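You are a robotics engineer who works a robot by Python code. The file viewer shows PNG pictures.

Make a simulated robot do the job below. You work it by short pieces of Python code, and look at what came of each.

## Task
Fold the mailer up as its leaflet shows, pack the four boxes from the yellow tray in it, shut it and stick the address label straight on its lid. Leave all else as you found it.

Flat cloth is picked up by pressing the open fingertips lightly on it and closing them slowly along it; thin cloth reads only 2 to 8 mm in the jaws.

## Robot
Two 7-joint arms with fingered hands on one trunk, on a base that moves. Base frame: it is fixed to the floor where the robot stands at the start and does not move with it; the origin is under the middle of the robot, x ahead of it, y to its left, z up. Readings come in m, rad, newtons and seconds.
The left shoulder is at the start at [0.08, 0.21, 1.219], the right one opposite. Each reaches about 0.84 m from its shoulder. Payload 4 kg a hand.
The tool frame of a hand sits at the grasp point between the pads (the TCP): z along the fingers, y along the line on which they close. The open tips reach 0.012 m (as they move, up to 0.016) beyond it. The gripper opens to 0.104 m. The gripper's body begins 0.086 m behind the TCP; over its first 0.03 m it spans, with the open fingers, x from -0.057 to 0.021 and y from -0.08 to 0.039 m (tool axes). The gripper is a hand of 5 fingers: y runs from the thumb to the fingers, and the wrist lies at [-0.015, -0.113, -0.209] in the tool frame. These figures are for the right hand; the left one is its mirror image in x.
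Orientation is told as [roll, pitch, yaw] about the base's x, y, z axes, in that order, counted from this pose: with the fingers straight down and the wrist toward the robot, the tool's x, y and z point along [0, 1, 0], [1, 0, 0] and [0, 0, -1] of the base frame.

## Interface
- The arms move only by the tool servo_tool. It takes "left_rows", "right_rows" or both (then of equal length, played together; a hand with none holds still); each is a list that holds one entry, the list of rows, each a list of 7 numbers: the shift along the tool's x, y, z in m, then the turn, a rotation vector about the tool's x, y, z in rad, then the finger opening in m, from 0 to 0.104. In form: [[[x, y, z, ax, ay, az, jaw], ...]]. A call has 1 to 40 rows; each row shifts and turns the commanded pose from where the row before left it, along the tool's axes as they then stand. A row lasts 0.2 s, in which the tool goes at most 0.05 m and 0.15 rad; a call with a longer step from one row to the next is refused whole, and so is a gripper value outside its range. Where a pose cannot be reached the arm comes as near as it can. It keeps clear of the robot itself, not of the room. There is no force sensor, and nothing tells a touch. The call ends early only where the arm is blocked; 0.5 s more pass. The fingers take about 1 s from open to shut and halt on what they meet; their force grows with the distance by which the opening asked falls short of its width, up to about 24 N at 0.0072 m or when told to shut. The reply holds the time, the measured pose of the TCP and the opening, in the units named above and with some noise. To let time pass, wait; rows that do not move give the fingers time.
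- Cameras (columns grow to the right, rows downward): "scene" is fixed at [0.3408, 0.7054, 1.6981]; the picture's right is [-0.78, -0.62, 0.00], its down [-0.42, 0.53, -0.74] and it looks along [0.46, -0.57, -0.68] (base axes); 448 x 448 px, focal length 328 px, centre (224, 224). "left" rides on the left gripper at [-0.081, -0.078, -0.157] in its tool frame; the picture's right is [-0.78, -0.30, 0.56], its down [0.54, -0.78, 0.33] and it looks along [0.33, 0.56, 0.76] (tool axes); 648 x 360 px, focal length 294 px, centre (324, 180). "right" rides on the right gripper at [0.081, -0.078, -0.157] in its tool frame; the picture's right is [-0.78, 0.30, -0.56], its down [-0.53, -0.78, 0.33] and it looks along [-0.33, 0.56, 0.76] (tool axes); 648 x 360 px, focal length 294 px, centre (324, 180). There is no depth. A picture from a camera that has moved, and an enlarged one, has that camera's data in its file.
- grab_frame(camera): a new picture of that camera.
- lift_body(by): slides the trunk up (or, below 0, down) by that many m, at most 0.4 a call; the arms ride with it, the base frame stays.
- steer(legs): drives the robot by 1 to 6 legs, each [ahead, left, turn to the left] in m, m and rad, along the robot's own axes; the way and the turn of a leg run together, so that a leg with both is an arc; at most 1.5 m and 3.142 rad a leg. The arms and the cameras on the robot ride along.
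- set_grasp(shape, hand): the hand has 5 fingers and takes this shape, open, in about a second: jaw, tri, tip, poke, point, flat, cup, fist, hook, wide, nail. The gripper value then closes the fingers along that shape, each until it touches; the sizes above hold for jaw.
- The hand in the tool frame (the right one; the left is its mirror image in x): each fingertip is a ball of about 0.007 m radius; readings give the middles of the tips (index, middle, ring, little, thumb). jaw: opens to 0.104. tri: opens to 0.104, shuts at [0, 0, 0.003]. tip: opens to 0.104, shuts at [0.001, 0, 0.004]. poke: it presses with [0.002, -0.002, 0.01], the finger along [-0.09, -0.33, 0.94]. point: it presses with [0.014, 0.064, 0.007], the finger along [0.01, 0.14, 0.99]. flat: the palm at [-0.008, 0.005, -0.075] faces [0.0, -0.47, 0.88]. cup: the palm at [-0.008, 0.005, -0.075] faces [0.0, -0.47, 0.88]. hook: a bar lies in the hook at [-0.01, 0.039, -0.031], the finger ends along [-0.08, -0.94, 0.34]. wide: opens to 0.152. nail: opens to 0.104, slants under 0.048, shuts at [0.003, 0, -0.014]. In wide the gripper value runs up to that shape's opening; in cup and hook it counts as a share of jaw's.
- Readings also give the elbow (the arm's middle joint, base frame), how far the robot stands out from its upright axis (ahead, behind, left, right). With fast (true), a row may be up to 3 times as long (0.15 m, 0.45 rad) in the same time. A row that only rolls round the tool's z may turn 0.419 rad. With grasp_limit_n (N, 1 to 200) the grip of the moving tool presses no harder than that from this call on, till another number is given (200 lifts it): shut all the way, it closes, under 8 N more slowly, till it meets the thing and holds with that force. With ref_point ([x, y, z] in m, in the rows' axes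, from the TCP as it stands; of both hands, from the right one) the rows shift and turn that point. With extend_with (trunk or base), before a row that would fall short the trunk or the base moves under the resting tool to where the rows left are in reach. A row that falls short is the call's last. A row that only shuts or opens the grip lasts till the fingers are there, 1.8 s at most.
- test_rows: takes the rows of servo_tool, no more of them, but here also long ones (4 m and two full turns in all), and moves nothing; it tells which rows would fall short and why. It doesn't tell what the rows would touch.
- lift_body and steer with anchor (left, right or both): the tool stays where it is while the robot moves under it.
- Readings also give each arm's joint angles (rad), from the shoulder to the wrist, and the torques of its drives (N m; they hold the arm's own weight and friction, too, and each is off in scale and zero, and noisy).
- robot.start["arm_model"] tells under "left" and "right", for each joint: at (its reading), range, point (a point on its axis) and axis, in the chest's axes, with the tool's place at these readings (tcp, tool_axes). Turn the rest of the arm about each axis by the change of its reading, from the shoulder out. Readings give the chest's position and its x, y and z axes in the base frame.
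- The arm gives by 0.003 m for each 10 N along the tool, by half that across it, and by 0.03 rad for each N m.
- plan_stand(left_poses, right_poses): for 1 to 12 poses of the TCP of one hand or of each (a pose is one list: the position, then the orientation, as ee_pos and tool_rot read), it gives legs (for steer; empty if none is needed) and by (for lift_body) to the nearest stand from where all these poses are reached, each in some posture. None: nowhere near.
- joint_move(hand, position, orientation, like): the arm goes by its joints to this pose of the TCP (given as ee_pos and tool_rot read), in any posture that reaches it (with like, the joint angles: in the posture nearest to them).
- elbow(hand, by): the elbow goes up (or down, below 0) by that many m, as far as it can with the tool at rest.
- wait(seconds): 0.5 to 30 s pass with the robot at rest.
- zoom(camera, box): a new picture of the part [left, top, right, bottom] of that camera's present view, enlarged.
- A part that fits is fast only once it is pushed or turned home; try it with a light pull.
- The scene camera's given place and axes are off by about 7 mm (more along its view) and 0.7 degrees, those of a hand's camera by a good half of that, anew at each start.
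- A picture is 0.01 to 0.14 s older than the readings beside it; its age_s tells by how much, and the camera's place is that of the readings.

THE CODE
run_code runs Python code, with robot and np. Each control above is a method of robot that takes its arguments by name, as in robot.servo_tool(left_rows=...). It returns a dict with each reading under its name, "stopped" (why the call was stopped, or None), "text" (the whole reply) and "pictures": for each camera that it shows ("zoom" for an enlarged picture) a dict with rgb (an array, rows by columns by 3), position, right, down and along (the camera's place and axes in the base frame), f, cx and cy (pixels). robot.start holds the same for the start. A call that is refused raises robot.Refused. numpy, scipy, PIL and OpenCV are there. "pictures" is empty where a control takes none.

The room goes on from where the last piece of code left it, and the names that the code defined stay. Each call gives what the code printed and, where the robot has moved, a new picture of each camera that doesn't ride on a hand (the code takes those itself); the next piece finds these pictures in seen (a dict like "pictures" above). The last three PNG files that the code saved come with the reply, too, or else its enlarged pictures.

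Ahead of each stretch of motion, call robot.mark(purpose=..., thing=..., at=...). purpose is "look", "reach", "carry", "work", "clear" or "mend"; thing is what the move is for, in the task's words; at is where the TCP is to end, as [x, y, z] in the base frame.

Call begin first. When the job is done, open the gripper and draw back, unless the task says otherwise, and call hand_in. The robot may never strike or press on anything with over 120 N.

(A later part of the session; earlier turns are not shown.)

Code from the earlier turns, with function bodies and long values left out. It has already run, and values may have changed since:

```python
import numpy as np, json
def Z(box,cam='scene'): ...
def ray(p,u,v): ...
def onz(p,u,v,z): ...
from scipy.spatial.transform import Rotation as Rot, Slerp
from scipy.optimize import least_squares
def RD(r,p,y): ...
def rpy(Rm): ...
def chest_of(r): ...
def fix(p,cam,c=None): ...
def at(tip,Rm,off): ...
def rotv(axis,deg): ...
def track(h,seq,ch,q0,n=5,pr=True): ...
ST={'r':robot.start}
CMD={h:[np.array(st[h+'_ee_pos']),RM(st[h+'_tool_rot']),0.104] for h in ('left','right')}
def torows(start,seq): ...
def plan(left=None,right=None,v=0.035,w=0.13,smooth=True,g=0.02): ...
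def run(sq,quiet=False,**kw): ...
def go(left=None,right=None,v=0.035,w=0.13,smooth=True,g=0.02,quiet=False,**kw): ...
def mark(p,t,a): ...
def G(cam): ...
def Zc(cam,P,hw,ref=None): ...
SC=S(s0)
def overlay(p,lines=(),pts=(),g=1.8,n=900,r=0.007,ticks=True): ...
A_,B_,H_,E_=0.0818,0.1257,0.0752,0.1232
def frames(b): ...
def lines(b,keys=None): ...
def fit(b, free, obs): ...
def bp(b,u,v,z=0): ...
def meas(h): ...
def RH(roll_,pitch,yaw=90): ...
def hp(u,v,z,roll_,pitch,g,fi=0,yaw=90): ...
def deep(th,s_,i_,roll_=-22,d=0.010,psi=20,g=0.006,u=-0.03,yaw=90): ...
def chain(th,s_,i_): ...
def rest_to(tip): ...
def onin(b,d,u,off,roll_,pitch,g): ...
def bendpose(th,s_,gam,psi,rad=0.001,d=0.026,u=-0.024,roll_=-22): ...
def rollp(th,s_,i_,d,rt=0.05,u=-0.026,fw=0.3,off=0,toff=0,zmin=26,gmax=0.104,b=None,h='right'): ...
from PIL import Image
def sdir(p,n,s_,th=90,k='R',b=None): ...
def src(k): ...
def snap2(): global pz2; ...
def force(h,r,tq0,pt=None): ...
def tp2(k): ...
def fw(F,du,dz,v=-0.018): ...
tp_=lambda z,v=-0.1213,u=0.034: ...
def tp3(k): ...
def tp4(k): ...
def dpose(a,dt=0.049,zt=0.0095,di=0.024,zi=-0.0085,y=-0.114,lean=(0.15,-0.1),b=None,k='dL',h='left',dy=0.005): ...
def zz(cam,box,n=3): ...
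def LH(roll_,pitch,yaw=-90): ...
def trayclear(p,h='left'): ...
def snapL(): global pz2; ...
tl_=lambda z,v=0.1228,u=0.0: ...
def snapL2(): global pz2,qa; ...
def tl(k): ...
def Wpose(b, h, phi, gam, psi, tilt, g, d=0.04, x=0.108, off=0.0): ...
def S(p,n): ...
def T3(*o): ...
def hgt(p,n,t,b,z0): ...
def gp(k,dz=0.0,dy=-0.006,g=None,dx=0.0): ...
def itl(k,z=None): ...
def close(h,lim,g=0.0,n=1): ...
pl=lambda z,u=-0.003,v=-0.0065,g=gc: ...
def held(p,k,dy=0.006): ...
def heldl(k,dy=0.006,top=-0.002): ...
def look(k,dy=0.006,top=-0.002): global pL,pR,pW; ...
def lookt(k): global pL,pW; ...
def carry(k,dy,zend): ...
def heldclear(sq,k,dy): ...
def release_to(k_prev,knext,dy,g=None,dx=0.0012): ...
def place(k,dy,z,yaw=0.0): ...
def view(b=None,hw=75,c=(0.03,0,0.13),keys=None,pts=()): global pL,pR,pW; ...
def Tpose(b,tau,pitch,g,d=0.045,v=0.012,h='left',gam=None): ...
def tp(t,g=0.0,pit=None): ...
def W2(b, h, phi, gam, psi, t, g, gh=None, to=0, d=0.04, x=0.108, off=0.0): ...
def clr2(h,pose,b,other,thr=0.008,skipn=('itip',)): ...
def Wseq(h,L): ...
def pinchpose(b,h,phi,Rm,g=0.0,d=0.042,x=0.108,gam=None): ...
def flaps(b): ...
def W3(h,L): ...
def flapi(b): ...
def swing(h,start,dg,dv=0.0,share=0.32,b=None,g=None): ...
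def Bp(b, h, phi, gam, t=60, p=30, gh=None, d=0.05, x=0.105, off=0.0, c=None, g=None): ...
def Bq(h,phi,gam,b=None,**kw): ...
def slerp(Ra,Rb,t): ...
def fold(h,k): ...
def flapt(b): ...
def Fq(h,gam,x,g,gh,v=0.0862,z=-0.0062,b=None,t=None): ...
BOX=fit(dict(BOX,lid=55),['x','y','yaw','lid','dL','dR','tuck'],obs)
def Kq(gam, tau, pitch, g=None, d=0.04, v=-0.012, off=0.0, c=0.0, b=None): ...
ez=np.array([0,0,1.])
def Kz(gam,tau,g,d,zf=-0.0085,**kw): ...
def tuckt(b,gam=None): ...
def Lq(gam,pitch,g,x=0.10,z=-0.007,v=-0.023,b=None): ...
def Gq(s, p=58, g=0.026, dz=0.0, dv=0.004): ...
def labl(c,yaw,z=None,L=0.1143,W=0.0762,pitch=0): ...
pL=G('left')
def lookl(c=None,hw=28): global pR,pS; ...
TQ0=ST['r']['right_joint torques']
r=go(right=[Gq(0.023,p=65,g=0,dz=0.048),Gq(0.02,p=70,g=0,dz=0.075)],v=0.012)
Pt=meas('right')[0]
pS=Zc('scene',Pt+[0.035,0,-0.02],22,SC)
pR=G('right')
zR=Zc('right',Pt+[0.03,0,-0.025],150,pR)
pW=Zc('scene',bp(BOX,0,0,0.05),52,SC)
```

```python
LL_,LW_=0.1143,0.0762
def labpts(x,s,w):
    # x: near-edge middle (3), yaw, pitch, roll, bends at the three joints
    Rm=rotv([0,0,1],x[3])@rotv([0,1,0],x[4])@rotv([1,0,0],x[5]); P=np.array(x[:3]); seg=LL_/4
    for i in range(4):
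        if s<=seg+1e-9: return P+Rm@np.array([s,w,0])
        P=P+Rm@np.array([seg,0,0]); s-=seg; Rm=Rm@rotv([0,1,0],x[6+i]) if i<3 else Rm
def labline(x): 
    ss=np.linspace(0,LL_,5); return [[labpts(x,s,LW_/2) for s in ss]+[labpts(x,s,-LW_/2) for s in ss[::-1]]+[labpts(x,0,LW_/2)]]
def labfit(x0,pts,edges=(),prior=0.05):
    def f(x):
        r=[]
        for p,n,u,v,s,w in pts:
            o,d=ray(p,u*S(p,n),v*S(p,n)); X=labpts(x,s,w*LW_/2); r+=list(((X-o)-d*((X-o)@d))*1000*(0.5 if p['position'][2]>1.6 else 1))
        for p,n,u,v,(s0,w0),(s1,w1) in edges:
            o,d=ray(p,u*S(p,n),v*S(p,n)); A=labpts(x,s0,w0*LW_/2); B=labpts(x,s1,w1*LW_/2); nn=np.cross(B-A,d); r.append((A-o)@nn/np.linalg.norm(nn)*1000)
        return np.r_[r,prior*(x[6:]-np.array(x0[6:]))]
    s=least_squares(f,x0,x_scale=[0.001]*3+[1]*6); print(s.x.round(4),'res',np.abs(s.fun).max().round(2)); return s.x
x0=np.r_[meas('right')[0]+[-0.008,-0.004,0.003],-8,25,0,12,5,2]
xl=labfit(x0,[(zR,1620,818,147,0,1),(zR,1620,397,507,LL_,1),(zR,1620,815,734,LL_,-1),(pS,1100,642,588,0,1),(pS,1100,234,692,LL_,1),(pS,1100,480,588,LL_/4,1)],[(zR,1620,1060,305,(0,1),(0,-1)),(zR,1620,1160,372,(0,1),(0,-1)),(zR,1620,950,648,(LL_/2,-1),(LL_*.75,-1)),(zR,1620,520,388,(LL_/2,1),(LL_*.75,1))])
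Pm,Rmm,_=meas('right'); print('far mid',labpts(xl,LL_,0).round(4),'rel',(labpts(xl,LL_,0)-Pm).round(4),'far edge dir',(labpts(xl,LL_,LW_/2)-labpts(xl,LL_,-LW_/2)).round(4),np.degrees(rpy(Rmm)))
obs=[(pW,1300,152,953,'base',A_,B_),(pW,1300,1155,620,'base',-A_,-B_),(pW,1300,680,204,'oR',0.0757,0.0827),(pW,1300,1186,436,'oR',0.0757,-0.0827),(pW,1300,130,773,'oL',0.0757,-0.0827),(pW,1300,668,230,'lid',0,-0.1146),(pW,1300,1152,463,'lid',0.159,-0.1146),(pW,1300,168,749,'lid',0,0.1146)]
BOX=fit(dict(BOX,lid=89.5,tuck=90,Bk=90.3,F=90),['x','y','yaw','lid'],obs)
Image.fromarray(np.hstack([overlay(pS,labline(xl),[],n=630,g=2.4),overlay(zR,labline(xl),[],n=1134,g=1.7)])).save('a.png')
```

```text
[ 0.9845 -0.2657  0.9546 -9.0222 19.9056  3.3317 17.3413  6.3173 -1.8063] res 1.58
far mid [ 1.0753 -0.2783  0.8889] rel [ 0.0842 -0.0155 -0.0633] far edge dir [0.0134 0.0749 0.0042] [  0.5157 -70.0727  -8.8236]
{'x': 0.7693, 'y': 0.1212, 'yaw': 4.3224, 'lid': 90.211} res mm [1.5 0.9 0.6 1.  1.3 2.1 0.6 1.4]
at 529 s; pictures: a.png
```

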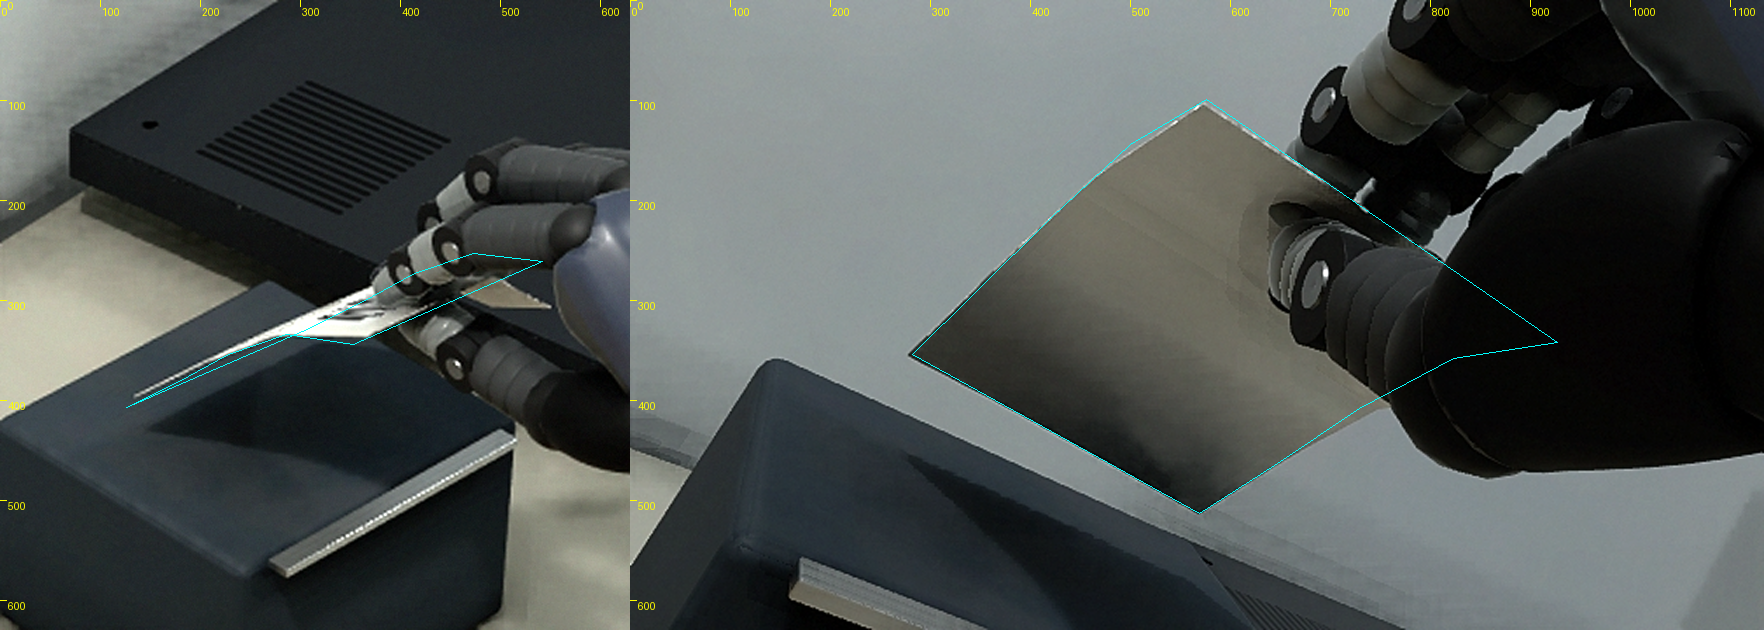

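```python
NS=3
def labpts(x,s,w):
    Rm=rotv([0,0,1],x[3])@rotv([0,1,0],x[4])@rotv([1,0,0],x[5]); P=np.array(x[:3]); seg=LL_/NS
    for i in range(NS):
        if s<=seg+1e-9: return P+Rm@np.array([s,w,0])
        P=P+Rm@np.array([seg,0,0]); s-=seg; Rm=Rm@rotv([0,1,0],x[6+i])
def labline(x): 
    ss=np.linspace(0,LL_,NS+1); return [[labpts(x,s,LW_/2) for s in ss]+[labpts(x,s,-LW_/2) for s in ss[::-1]]+[labpts(x,0,LW_/2)]]
xl=labfit(x0,[(zR,1620,818,147,0,1),(zR,1620,397,507,LL_,1),(zR,1620,815,734,LL_,-1),(pS,1100,642,588,0,1),(pS,1100,234,692,LL_,1)],[(zR,1620,1060,305,(0,1),(0,-1)),(zR,1620,1160,372,(0,1),(0,-1)),(zR,1620,730,207,(0,1),(LL_/3,1)),(zR,1620,900,680,(LL_*2/3,-1),(LL_,-1)),(zR,1620,1040,602,(LL_/3,-1),(LL_*2/3,-1)),(zR,1620,580,330,(LL_/3,1),(LL_*2/3,1)),(zR,1620,460,445,(LL_,1),(LL_*2/3,1))])
Image.fromarray(np.hstack([overlay(pS,labline(xl),[],n=630,g=2.4),overlay(zR,labline(xl),[],n=1134,g=1.7)])).save('a.png')
Pm,Rmm,_=meas('right'); FAR=Rmm.T@(labpts(xl,LL_,0)-Pm); e=labpts(xl,LL_,LW_/2)-labpts(xl,LL_,-LW_/2); print(FAR,e,np.degrees(np.arctan2(-e[0],e[1])),Rmm.T@(labpts(xl,0,0)-Pm))
LZT=0.0752+0.0015
dy_=np.degrees(rpy(Rmm))[2]-np.degrees(np.arctan2(-e[0],e[1]))
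Rh=RD(0,-70,BOX['yaw']+dy_); HV=(at(bp(BOX,0.057,-0.0205,LZT+0.012),Rh,FAR),Rh,0.0); print(HV[0],dy_)
P,Rm,g=CMD['right']
rp=[(P+[-0.05,0.03,0.015],slerp(Rm,Rh,0.15),0),(np.array([0.80,-0.06,0.975]),slerp(Rm,Rh,0.7),0),(HV[0]+[0.003,-0.03,0.01],Rh,0),HV]
sq=plan(right=rp,v=0.035,w=0.1)
for i,q in enumerate(sq['right']): print(i,(q[0]+q[1]@FAR).round(3),clr2('right',q,BOX,meas('left'),thr=0.02,skipn=()))
print(robot.test_rows(right_rows=[torows(CMD['right'],sq['right'])])['text'][:300])
r=ST['r']; track('right',[(str(i),q[0],q[1]) for i,q in enumerate(rp+[(HV[0]+[-0.012,0,-0.045],Rh),(HV[0]+[-0.07,0,-0.04],Rh)])],chest_of(r),np.array(r['right_joint angles']))
```

```text
[ 0.9825 -0.2649  0.9544 -8.6945 25.8632  3.8406 11.5781  4.5024  2.    ] res 1.45
[-0.0029 -0.0304  0.1011] [0.0137 0.0748 0.0046] -10.37191686453489 [-0.0034 -0.0008 -0.0085]
[0.7433 0.0993 0.9529] 1.5483668195202185
0 [ 1.063 -0.271  0.893]  
1 [ 1.037 -0.253  0.902]  
2 [ 1.013 -0.234  0.905]  
3 [ 0.991 -0.211  0.907]  
4 [ 0.969 -0.187  0.908]  
5 [ 0.948 -0.161  0.91 ]  
6 [ 0.929 -0.133  0.911]  
7 [ 0.91  -0.106  0.911]  
8 [ 0.894 -0.077  0.912]  
9 [ 0.879 -0.049  0.912]  
10 [ 0.864 -0.02   0.91 ]  
11 [0.85  0.011 0.908]  
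12 [0.838 0.042 0.904]  
13 [0.831 0.072 0.9  ]  
14 [0.828 0.095 0.894]  
15 [0.828 0.105 0.89 ]  
every row is in reach
right fingertips at the last pose, as now bent (base frame): [[0.747, 0.106, 0.957], [0.75, 0.089, 0.957], [0.745, 0.073, 0.954], [0.737, 0.056, 0.96], [0.743, 0.1, 0.948]]
0 0.000 m0.84(j4) [ 0.9712  0.5437 -1.0716  1.1272  0.616   0.4463 -0.1443] [ 0.4076 -0.2186  0.9574  0.7071 -0.2229  0.9315]
1 0.000 m0.02(j1) [ 1.8475  0.3876 -2.2339  1.7297  1.0546  0.5256 -0.7918] [ 0.2899 -0.2027  0.9461  0.5651 -0.0817  0.9399]
2 0.000 m0.02(j3) [ 1.7255  0.3126 -2.5456  1.7289  1.2201  0.8152 -1.1212] [ 0.3115 -0.192   0.9388  0.5136  0.0303  0.9278]
3 0.000 m0.02(j3) [ 1.6661  0.2357 -2.5456  1.6555  1.1998  0.8652 -1.1455] [ 0.3199 -0.1717  0.9313  0.5106  0.0603  0.9178]
4 0.000 m0.02(j3) [ 1.5775  0.2572 -2.5456  1.5144  1.1528  1.0016 -1.0184] [ 0.3274 -0.1793  0.9333  0.4986  0.0603  0.8728]
5 0.000 m0.02(j3) [ 1.1017  0.4664 -2.5456  1.6176  1.4669  1.424  -1.1658] [ 0.3968 -0.2259  0.9586  0.4406  0.0603  0.8778]
at 529 s; pictures: scene, a.png
```

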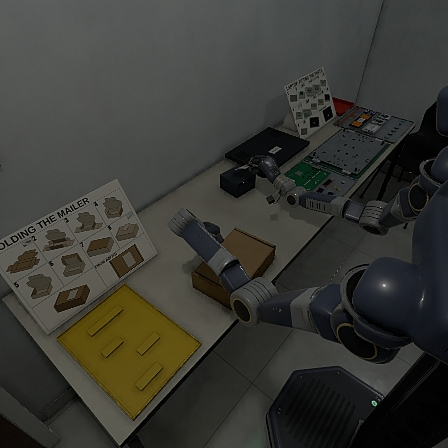

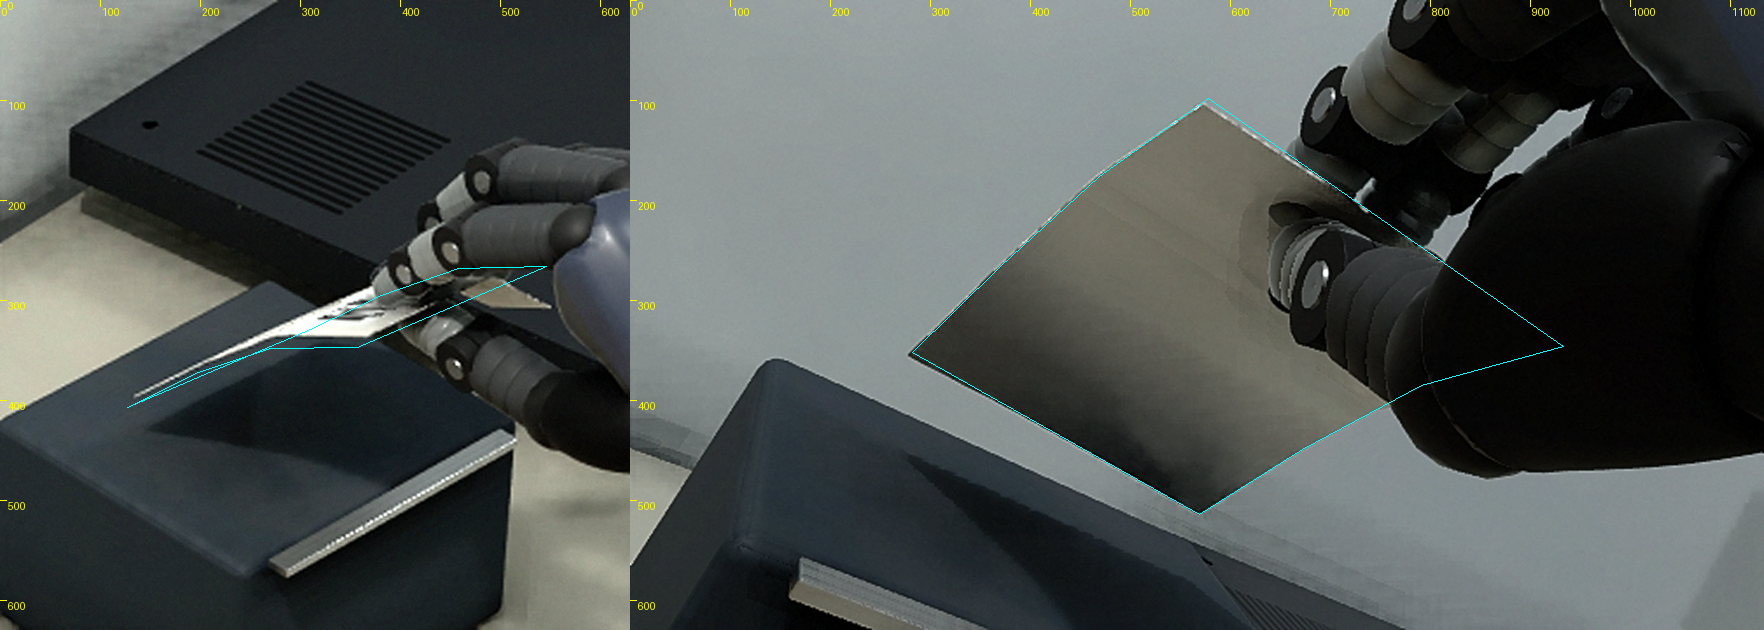

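```python
print({k:v for k,v in ST['r'].items() if 'elbow' in k or 'stands' in k})
def Rlab(p,dyaw=0.0,droll=0.0):
    # hand orientation that makes the label's far edge level and parallel to the lid's hinge
    R_=RD(0,-p,0); e_=R_@EDG; ax_=np.cross(e_,[0,1.,0]); R_=Rot.from_rotvec(ax_/np.linalg.norm(ax_)*np.arcsin(np.linalg.norm(ax_))).as_matrix()@R_
    return rotv([0,0,1],BOX['yaw']+dyaw)@rotv([1,0,0],droll)@R_
EDG=Rmm.T@(e/np.linalg.norm(e)); Rh=Rlab(70); print(np.degrees(rpy(Rh)),Rh@EDG)
HV=(at(bp(BOX,0.057,-0.0205,LZT+0.012),Rh,FAR),Rh,0.0)
rp=[(P+[-0.05,0.03,0.015],slerp(Rm,Rh,0.15),0),(np.array([0.80,-0.06,0.975]),slerp(Rm,Rh,0.7),0),(HV[0]+[0.003,-0.03,0.01],Rh,0),HV]
sq=plan(right=rp,v=0.035,w=0.1)
for p_ in (70,62):
    ex=[(HV[0]+[0,0,-0.012],Rh,0),(HV[0]+[-0.008,0,-0.03],Rlab(p_),0),(HV[0]+[-0.014,0,-0.048],Rlab(p_),0),(HV[0]+[-0.04,0,-0.045],Rlab(p_),0.01),(HV[0]+[-0.06,-0.02,-0.02],Rlab(p_-8),0.02)]
    print(p_,robot.test_rows(right_rows=[torows(CMD['right'],sq['right']+ex)])['text'][:300],clr2('right',ex[2],BOX,meas('left'),thr=0.01,skipn=()))
Image.new('RGB',(8,8)).save('a.png')
```

```text
{'left_elbow': [0.5706, 0.3088, 1.0297], 'right_elbow': [0.4603, -0.2278, 0.982], 'stands out': [0.751, 0.27, 0.28, 0.44]}
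[ -9.4781 -69.6867  15.2578] [-0.0754  0.9972  0.    ]
70 every row is in reach
right fingertips at the last pose, as now bent (base frame): [[0.687, 0.089, 0.936], [0.69, 0.072, 0.936], [0.685, 0.055, 0.935], [0.679, 0.039, 0.943], [0.682, 0.082, 0.928]] F:tprox 3, F:tip_ 9, lid:tip_ 3, lid:tprox 6, tuck:tprox 6, tuck:tip_ 7 
62 every row is in reach
right fingertips at the last pose, as now bent (base frame): [[0.688, 0.089, 0.935], [0.69, 0.072, 0.935], [0.686, 0.055, 0.935], [0.68, 0.039, 0.944], [0.682, 0.082, 0.928]] F:tprox 10, lid:tip_ 7, tuck:tip_ 9
at 529 s; pictures: scene, a.png
```

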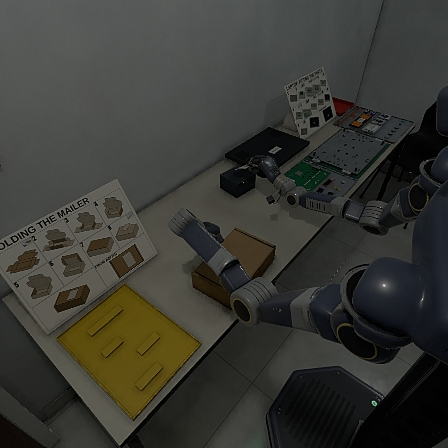

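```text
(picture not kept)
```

```python
mark('carry','address label',HV[0]+[-0.014,0,-0.048]); r=run(sq)
def tgt(b=None):
    b=b or BOX; return [[bp(b,a*LL_/2,-0.0205+c*LW_/2,LZT) for a,c in ((1,1),(1,-1),(-1,-1),(-1,1),(1,1))]]
def lookb(extra=[]):
    global pL,pR,pW
    pL=G('left'); pR=G('right'); pW=Zc('scene',bp(BOX,0,-0.02,0.085),36,SC); hl=tgt()+lines(BOX,['lid'])+extra
    Image.fromarray(np.hstack([overlay(pW,hl,[],n=900,g=2.0),np.vstack([overlay(q,hl,[],n=810,g=1.5) for q in (pL,pR)])])).save('a.png')
lookb()
```

```text
right P [0.7428 0.1014 0.9536] err mm [-0.2 -0.8  0.9] rot err deg [ 0.1 -0.  -0. ] gap 0.0002 q [ 1.34  0.32 -2.35  1.67  1.33  0.96 -1.24] tq [ 1.   0.7  1.   4.9 -0.6  0.6 -0. ]
at 534 s; pictures: scene, a.png
```

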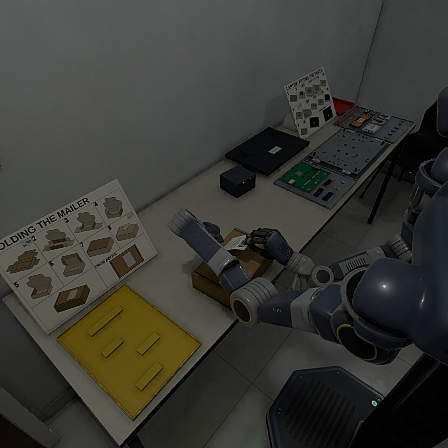

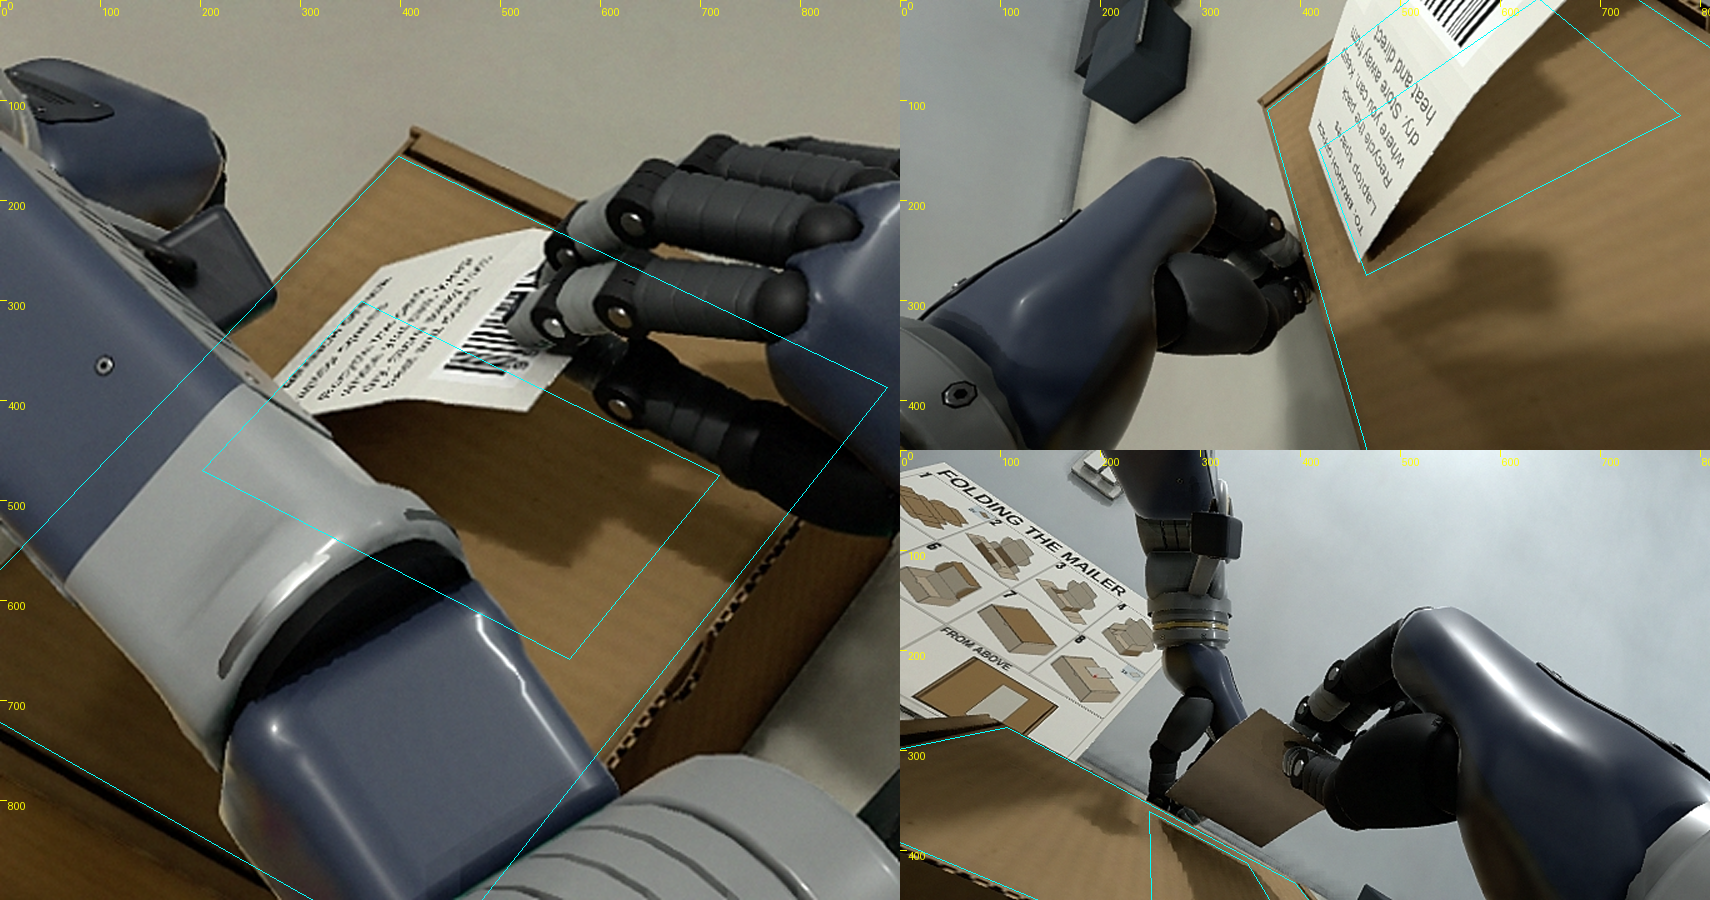

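```python
zL=fix(Z([250,10,574,190],'left'),'left') ; pL=G('left'); zR=Zc('right',bp(BOX,0.04,-0.02,0.11),130,pR); pW=Zc('scene',bp(BOX,0,-0.0,0.06),50,SC)
Image.fromarray(overlay(pL,[],[],n=1620,g=1.4)).save('a.png'); Image.fromarray(overlay(zR,[],[],n=1620,g=1.8)).save('b.png'); Image.fromarray(overlay(pW,[],[],n=1300,g=2.2)).save('c.png')
```

```text
at 534 s; pictures: a.png, b.png, c.png
```

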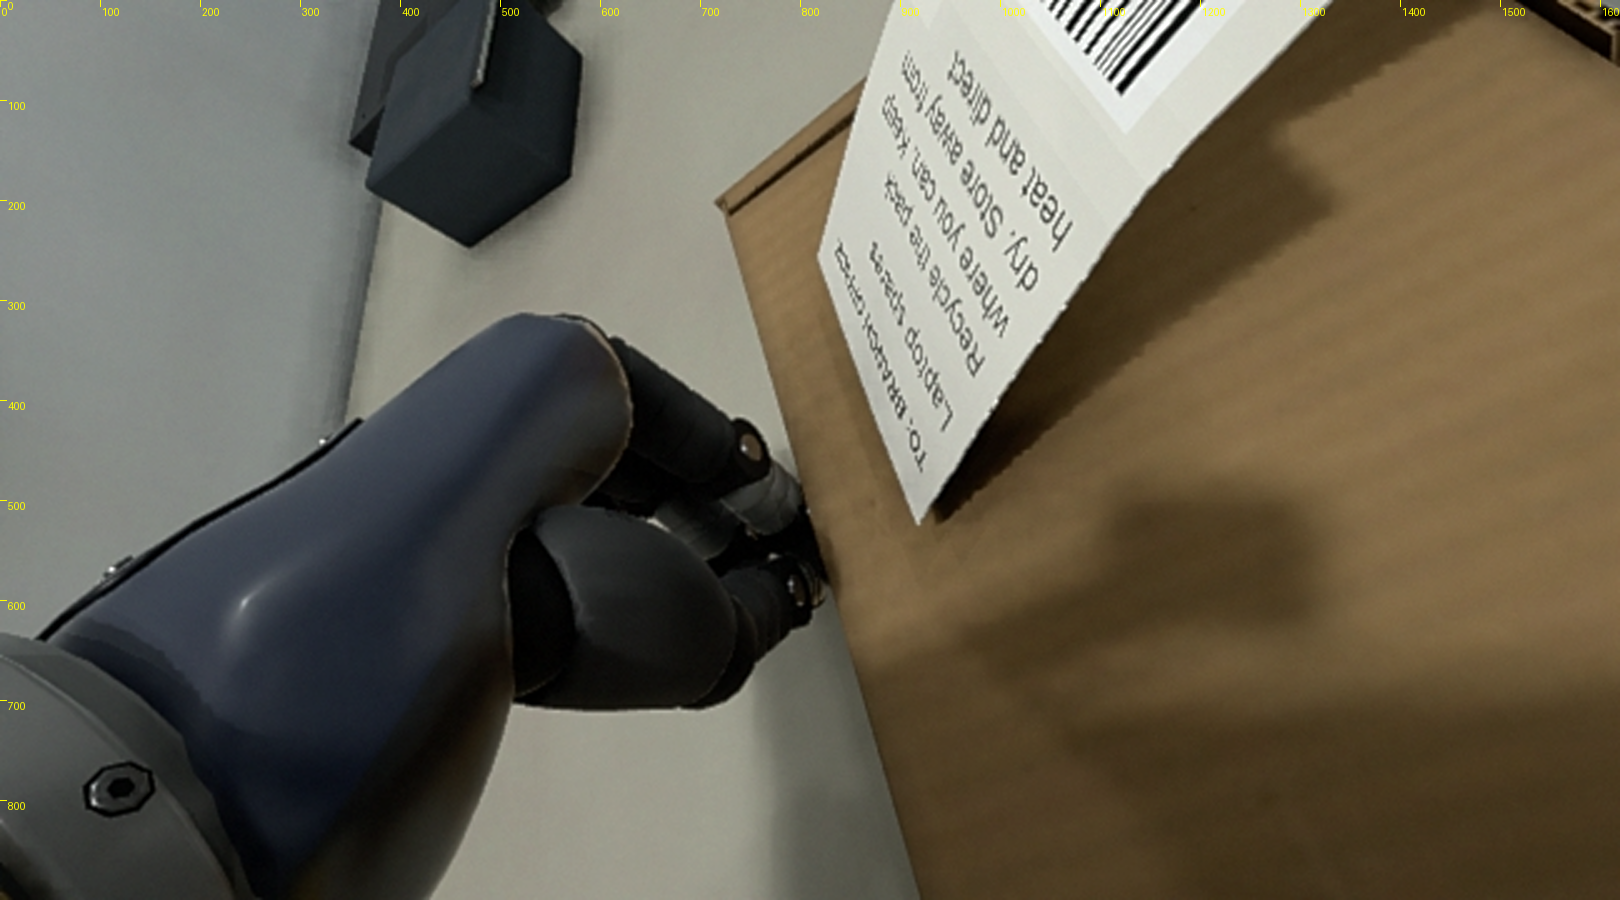

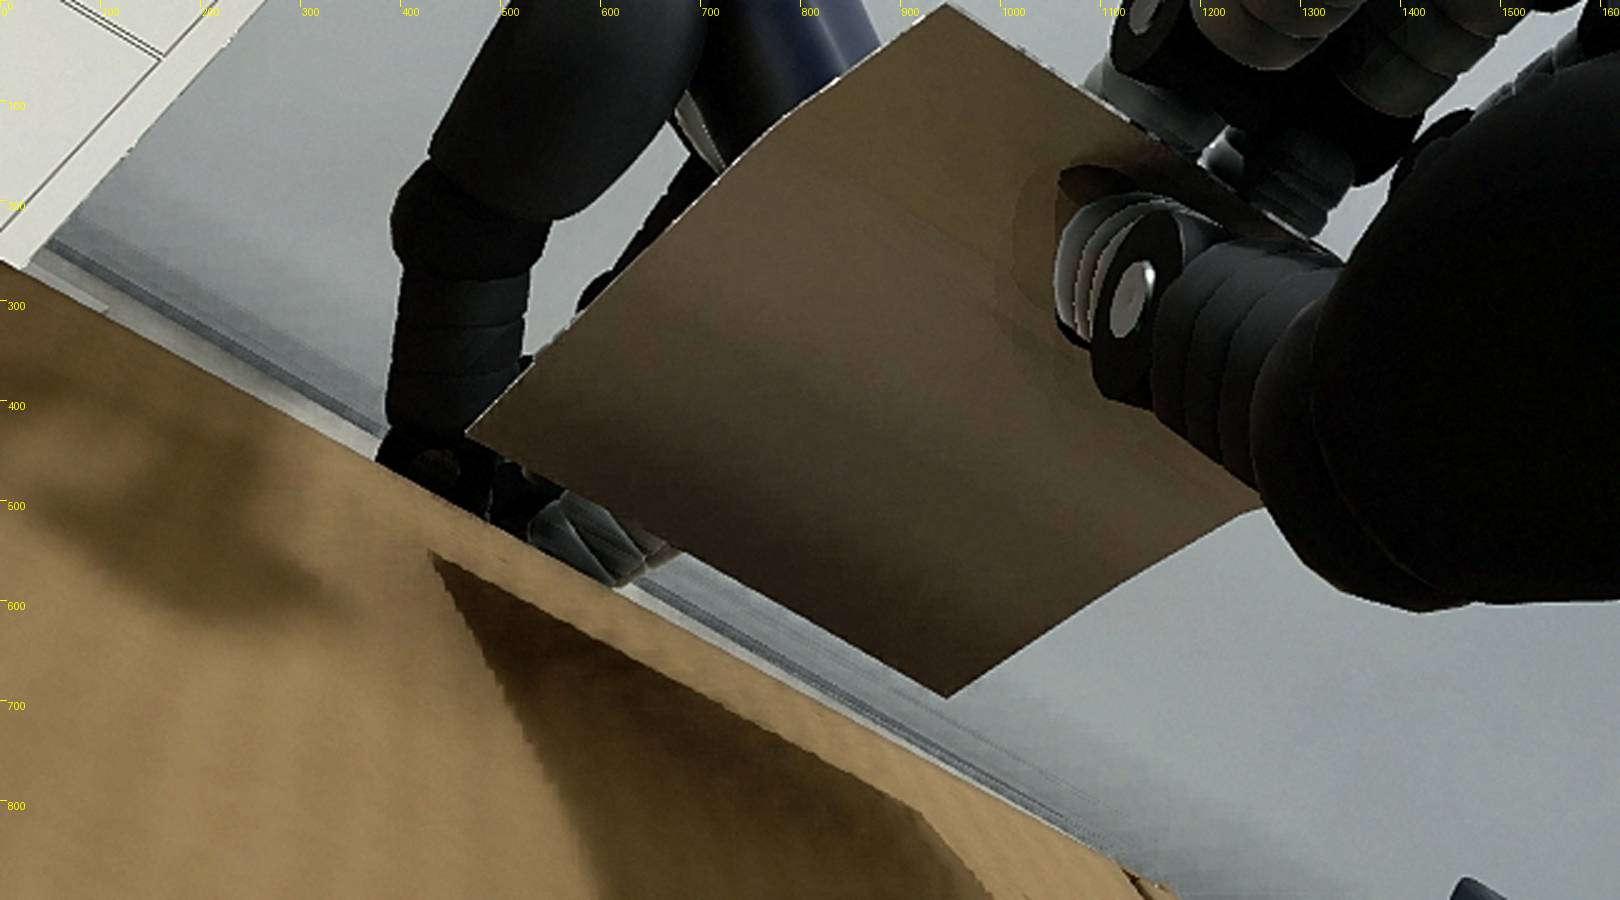

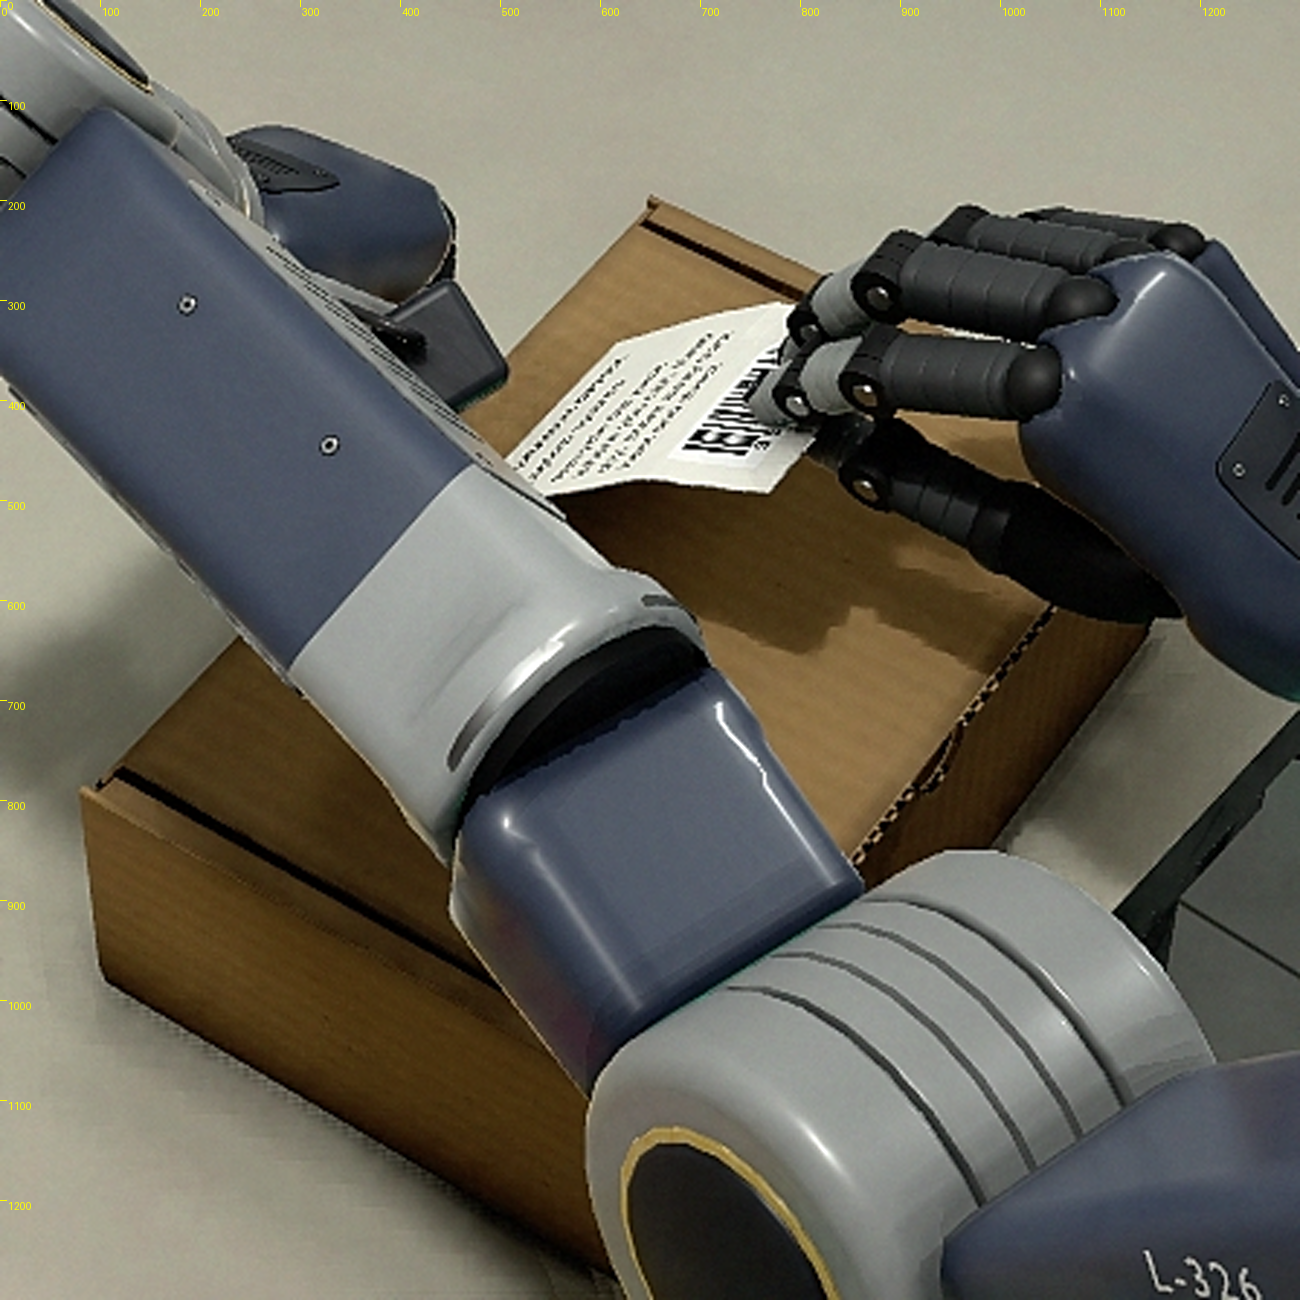

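```python
Bf=np.linalg.inv(frames(BOX)['base']); loc=lambda X:(Bf@np.r_[X,1])[:3].round(4)
FL=T3((pL,1620,919,524),(zR,1620,465,432)); FR=T3((pL,1620,817,257),(zR,1620,947,697)); FR2=T3((pW,1300,622,340),(zR,1620,947,697)); NL=T3((pW,1300,768,492),(zR,1620,948,3))
print('FL',loc(FL),'FR',loc(FR),loc(FR2),'NL',loc(NL),np.linalg.norm(FL-FR))
zt=0.801+LZT
for p_,n,pts in ((pL,1620,((729,218),(825,565),(920,899),(852,120),(1535,12),(1619,68))),(pW,1300,((643,222),(510,355),(240,640),(120,768),(480,970),(790,298)))):
    print([loc(onz(p_,u*S(p_,n),v*S(p_,n),zt))[:2].tolist() for u,v in pts])
print(loc(T3((pL,1620,729,214),(zR,1620,1118,868))))
x0=np.r_[meas('right')[0]+[-0.008,-0.004,0.003],4,25,0,12,5,2]
xl=labfit(x0,[(zR,1620,948,3,0,1),(zR,1620,465,432,LL_,1),(zR,1620,947,697,LL_,-1),(pW,1300,768,492,0,1),(pW,1300,622,340,LL_,-1),(pL,1620,919,524,LL_,1),(pL,1620,817,257,LL_,-1)],[(zR,1620,1200,165,(0,1),(0,-1)),(zR,1620,1335,255,(0,1),(0,-1)),(zR,1620,850,70,(0,1),(LL_/3,1)),(zR,1620,1190,543,(LL_/3,-1),(LL_*2/3,-1)),(zR,1620,680,215,(LL_/3,1),(LL_*2/3,1)),(pL,1620,1331,2,(0,1),(LL_/3,1)),(pL,1620,1090,272,(LL_/3,1),(LL_*2/3,1)),(pL,1620,895,2,(LL_/3,-1),(LL_*2/3,-1))])
print([loc(labpts(xl,s,w*LW_/2)).tolist() for s,w in ((0,1),(0,-1),(LL_,1),(LL_,-1))],loc(meas('right')[0]))
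```

```text
[0.8213 0.1418 0.8909] [0.0003, 0.0003]
[0.8274 0.0648 0.8917] [0.0005, 0.0005]
[0.8255 0.0647 0.8923] [0.0013, 0.0013]
[0.7293 0.1349 0.9574] [0.001, 0.001]
FL [0.0534 0.0166 0.0899] FR [ 0.0537 -0.0607  0.0907] [ 0.0518 -0.0606  0.0913] NL [-0.0389  0.0167  0.1564] 0.07729435713663958
[[0.0821, -0.1156], [0.0832, 0.0088], [0.0832, 0.0774], [0.0334, -0.1153], [-0.0787, -0.0204], [-0.0785, -0.0027]]
[[0.0802, -0.1166], [0.0813, -0.0529], [0.0802, 0.0683], [0.0795, 0.1176], [-0.0272, 0.1176], [0.0308, -0.1139]]
[0.8591 0.0128 0.8781] [0.0011, 0.0011]
[ 0.0813 -0.1148  0.0771]
[ 0.7325  0.0976  0.958   3.8272 24.8072 -0.9682 16.2801  0.7997  2.    ] res 0.97
[[-0.0384, 0.0173, 0.1564], [-0.0386, -0.0589, 0.1576], [0.0532, 0.0161, 0.0899], [0.0531, -0.06, 0.0911]] [-0.0279 -0.0178  0.1526]
at 534 s; pictures: none, as the robot has not moved
```

```python
eu=rotv([0,0,1],BOX['yaw'])@np.array([1.,0,0]); ev=np.cross(ez,eu); PH=CMD['right'][0].copy()
def Pq(du,dz,p,g=0.0,dv=0.0015): return (PH+du*eu+dv*ev+dz*ez,Rlab(p,droll=0.9),g)
path=[Pq(0.004,-0.007,70),Pq(0.0045,-0.0138,70),Pq(-0.0008,-0.0205,69.5),Pq(-0.0065,-0.0305,68)]
r=go(right=path,v=0.007); lookb()
```

```text
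right P [0.7372 0.1022 0.9227] err mm [ 0.8 -1.   0.5] rot err deg [ 0.  -0.4 -0.1] gap 0.0002 q [ 1.33  0.33 -2.38  1.6   1.33  1.02 -1.18] tq [ 0.8  0.5  0.9  4.6 -0.6  0.8  0. ]
at 536 s; pictures: scene, a.png
```

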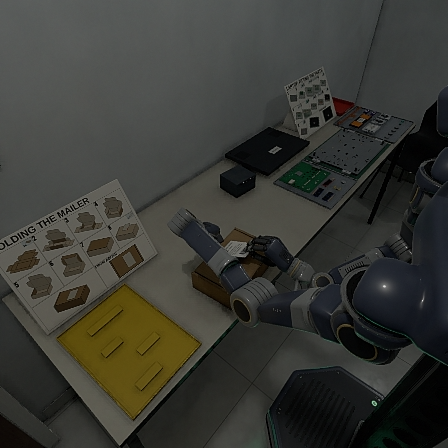

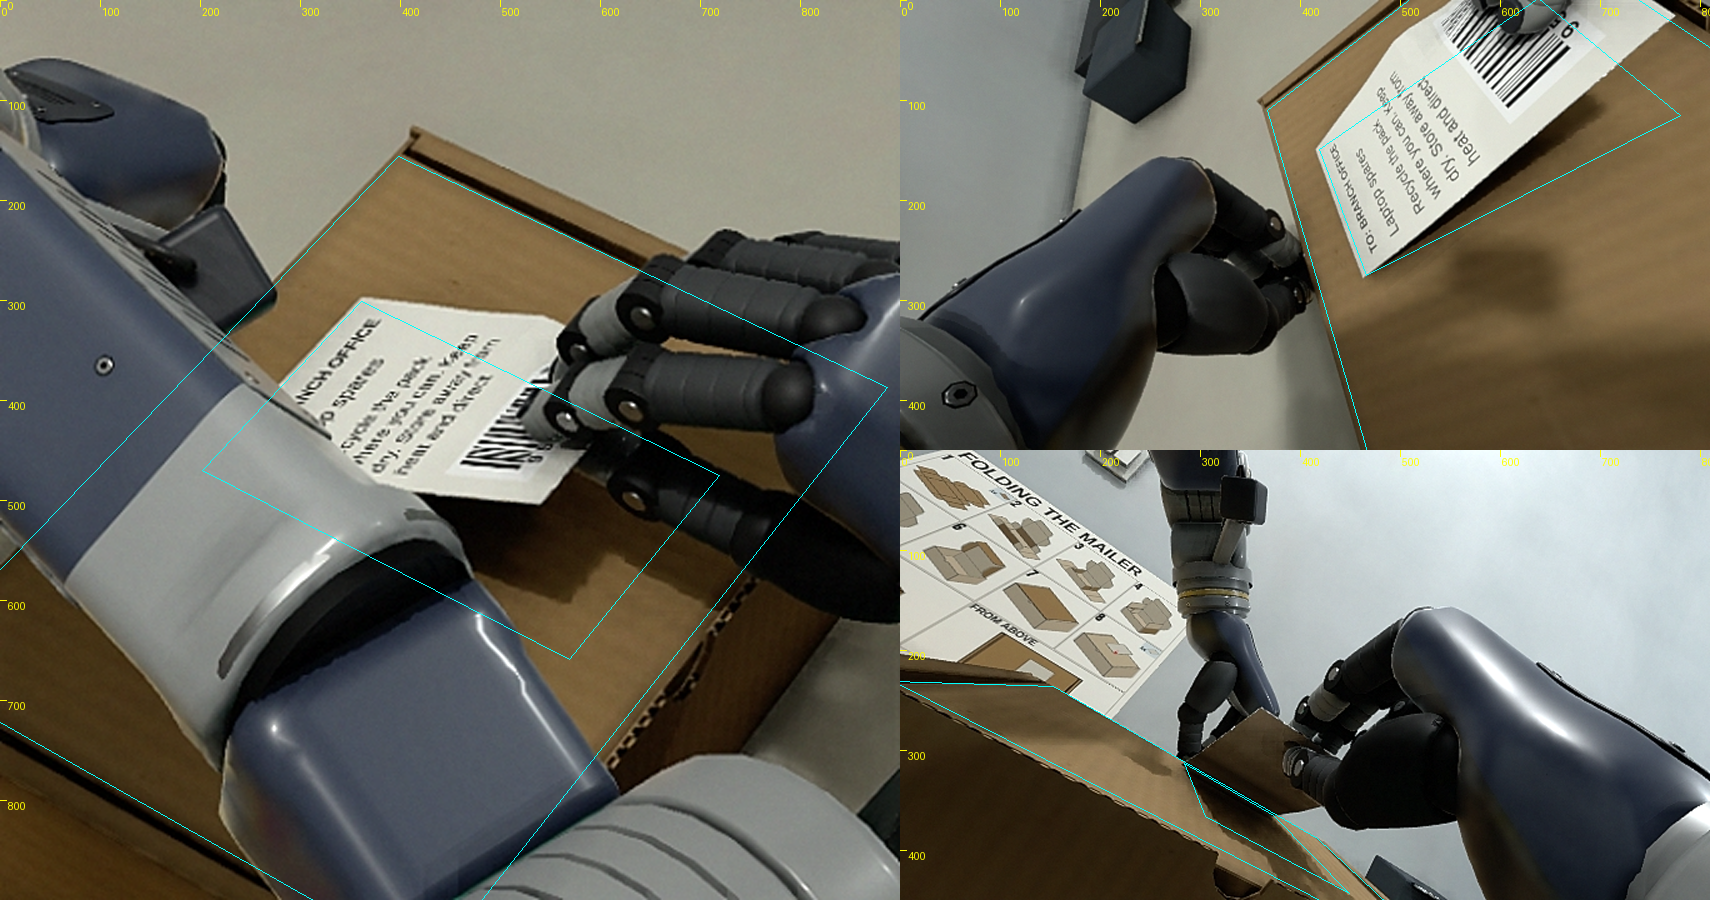

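```python
RLp=RD(0,0,BOX['yaw']-90)
def Sq(u,z,g=0.03,v=-0.0205): return (bp(BOX,u,v,z),RLp,g)
P,Rm,g=CMD['left']
lp=[(P+0.004*eu+0.02*ez,Rm,0.006),(bp(BOX,0.088,-0.006,0.106),slerp(Rm,RLp,0.6),0.018),Sq(0.055,0.108,0.028),Sq(0.039,0.100)]
rp=[Pq(-0.009,-0.039,67),Pq(-0.0112,-0.0475,66)]
sq=plan(left=lp,right=rp,v=0.018,g=0.01)
for i in range(len(sq['left'])): print(i,clr2('left',sq['left'][i],BOX,sq['right'][i],thr=0.006,skipn=()),'|',clr2('right',sq['right'][i],BOX,None,thr=0.006,skipn=()))
mark('work','address label',Sq(0.039,0.0845)[0]); r=run(sq); lookb()
```

```text
0   |  
1   |  
2   |  
3   |  
4   |  
5   |  
6   |  
7   | F:tprox 6, lid:tip_ 6 
left P [0.8079 0.1036 0.901 ] err mm [-1.9 -0.1  0. ] rot err deg [ 0.2  0.2 -0.1] gap 0.0279 q [-0.16  0.83 -0.16  1.05  0.72 -1.61 -1.09] tq [ 0.7 13.4  0.6  5.7  0.6  0.3 -0. ]
right P [0.7325 0.1026 0.9051] err mm [ 0.8 -0.3 -0.1] rot err deg [ 0.1 -0.5 -0. ] gap 0.0002 q [ 1.29  0.35 -2.38  1.58  1.38  1.05 -1.17] tq [ 0.7  0.8  0.9  4.5 -0.7  0.8  0. ]
at 537 s; pictures: scene, a.png
```

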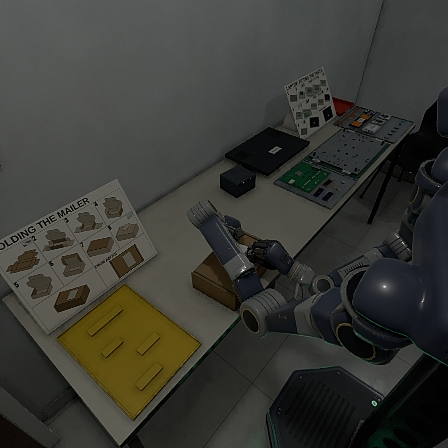

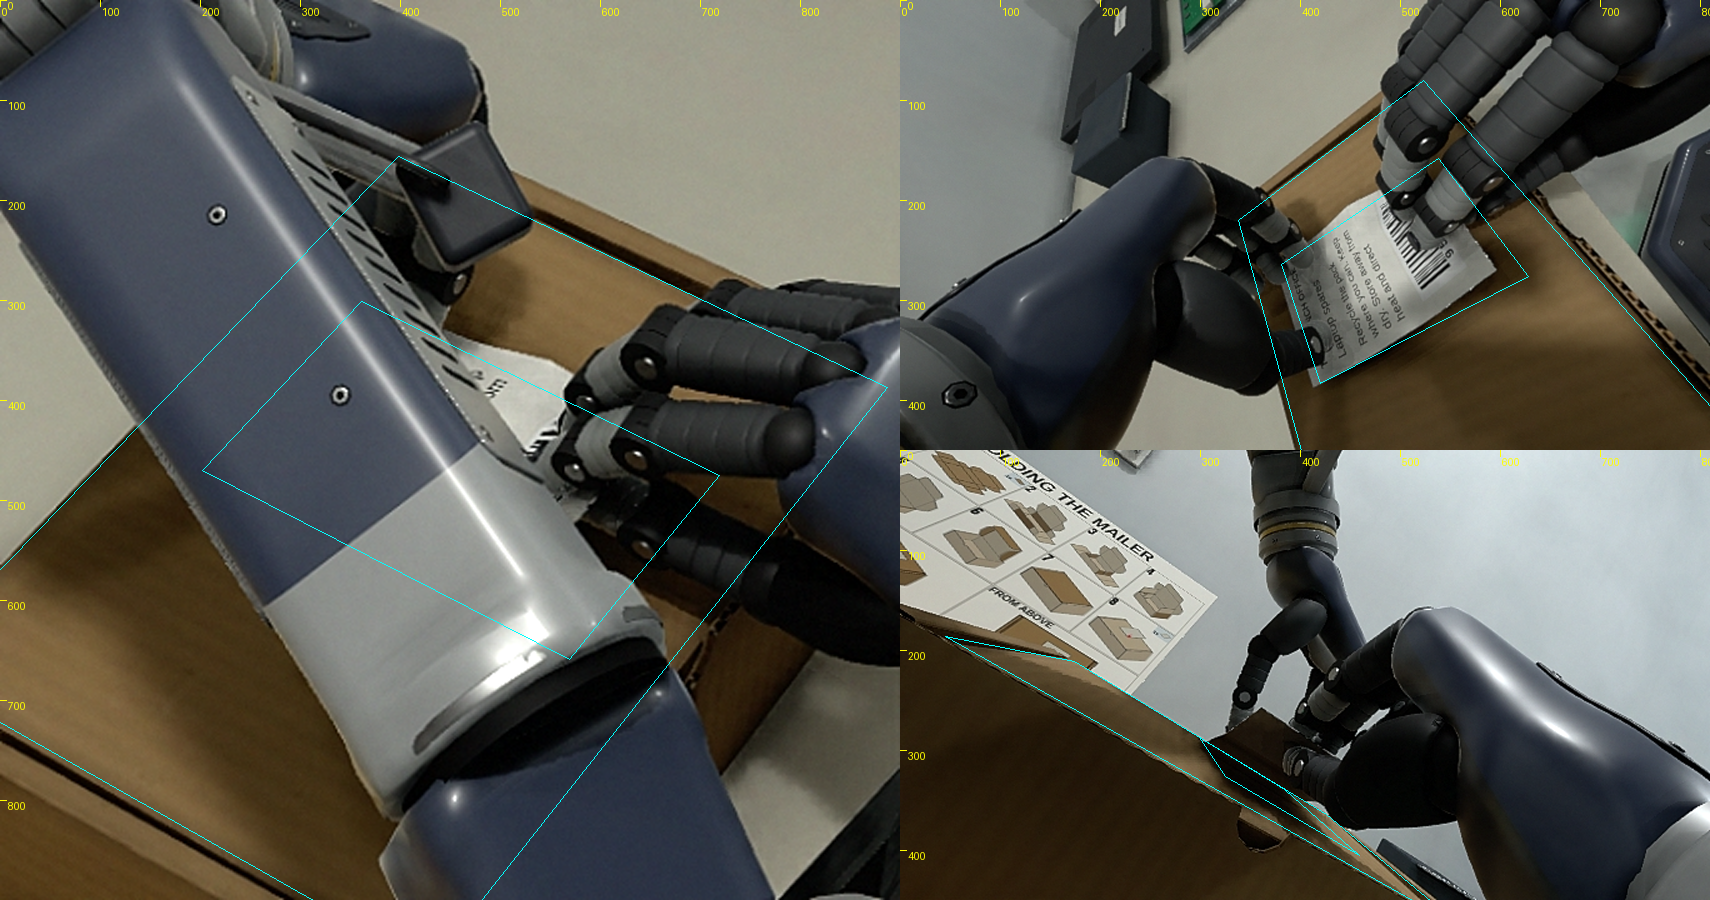

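```python
zL=fix(Z([250,110,610,310],'left'),'left'); Image.fromarray(overlay(pL,[],[],n=1620,g=2.2)).save('a.png')
zL2=fix(Z([270,230,504,360],'left'),'left'); Image.fromarray(overlay(zL2,[],[],n=1620,g=3.5)).save('b.png')
```

```text
at 537 s; pictures: a.png, b.png
```

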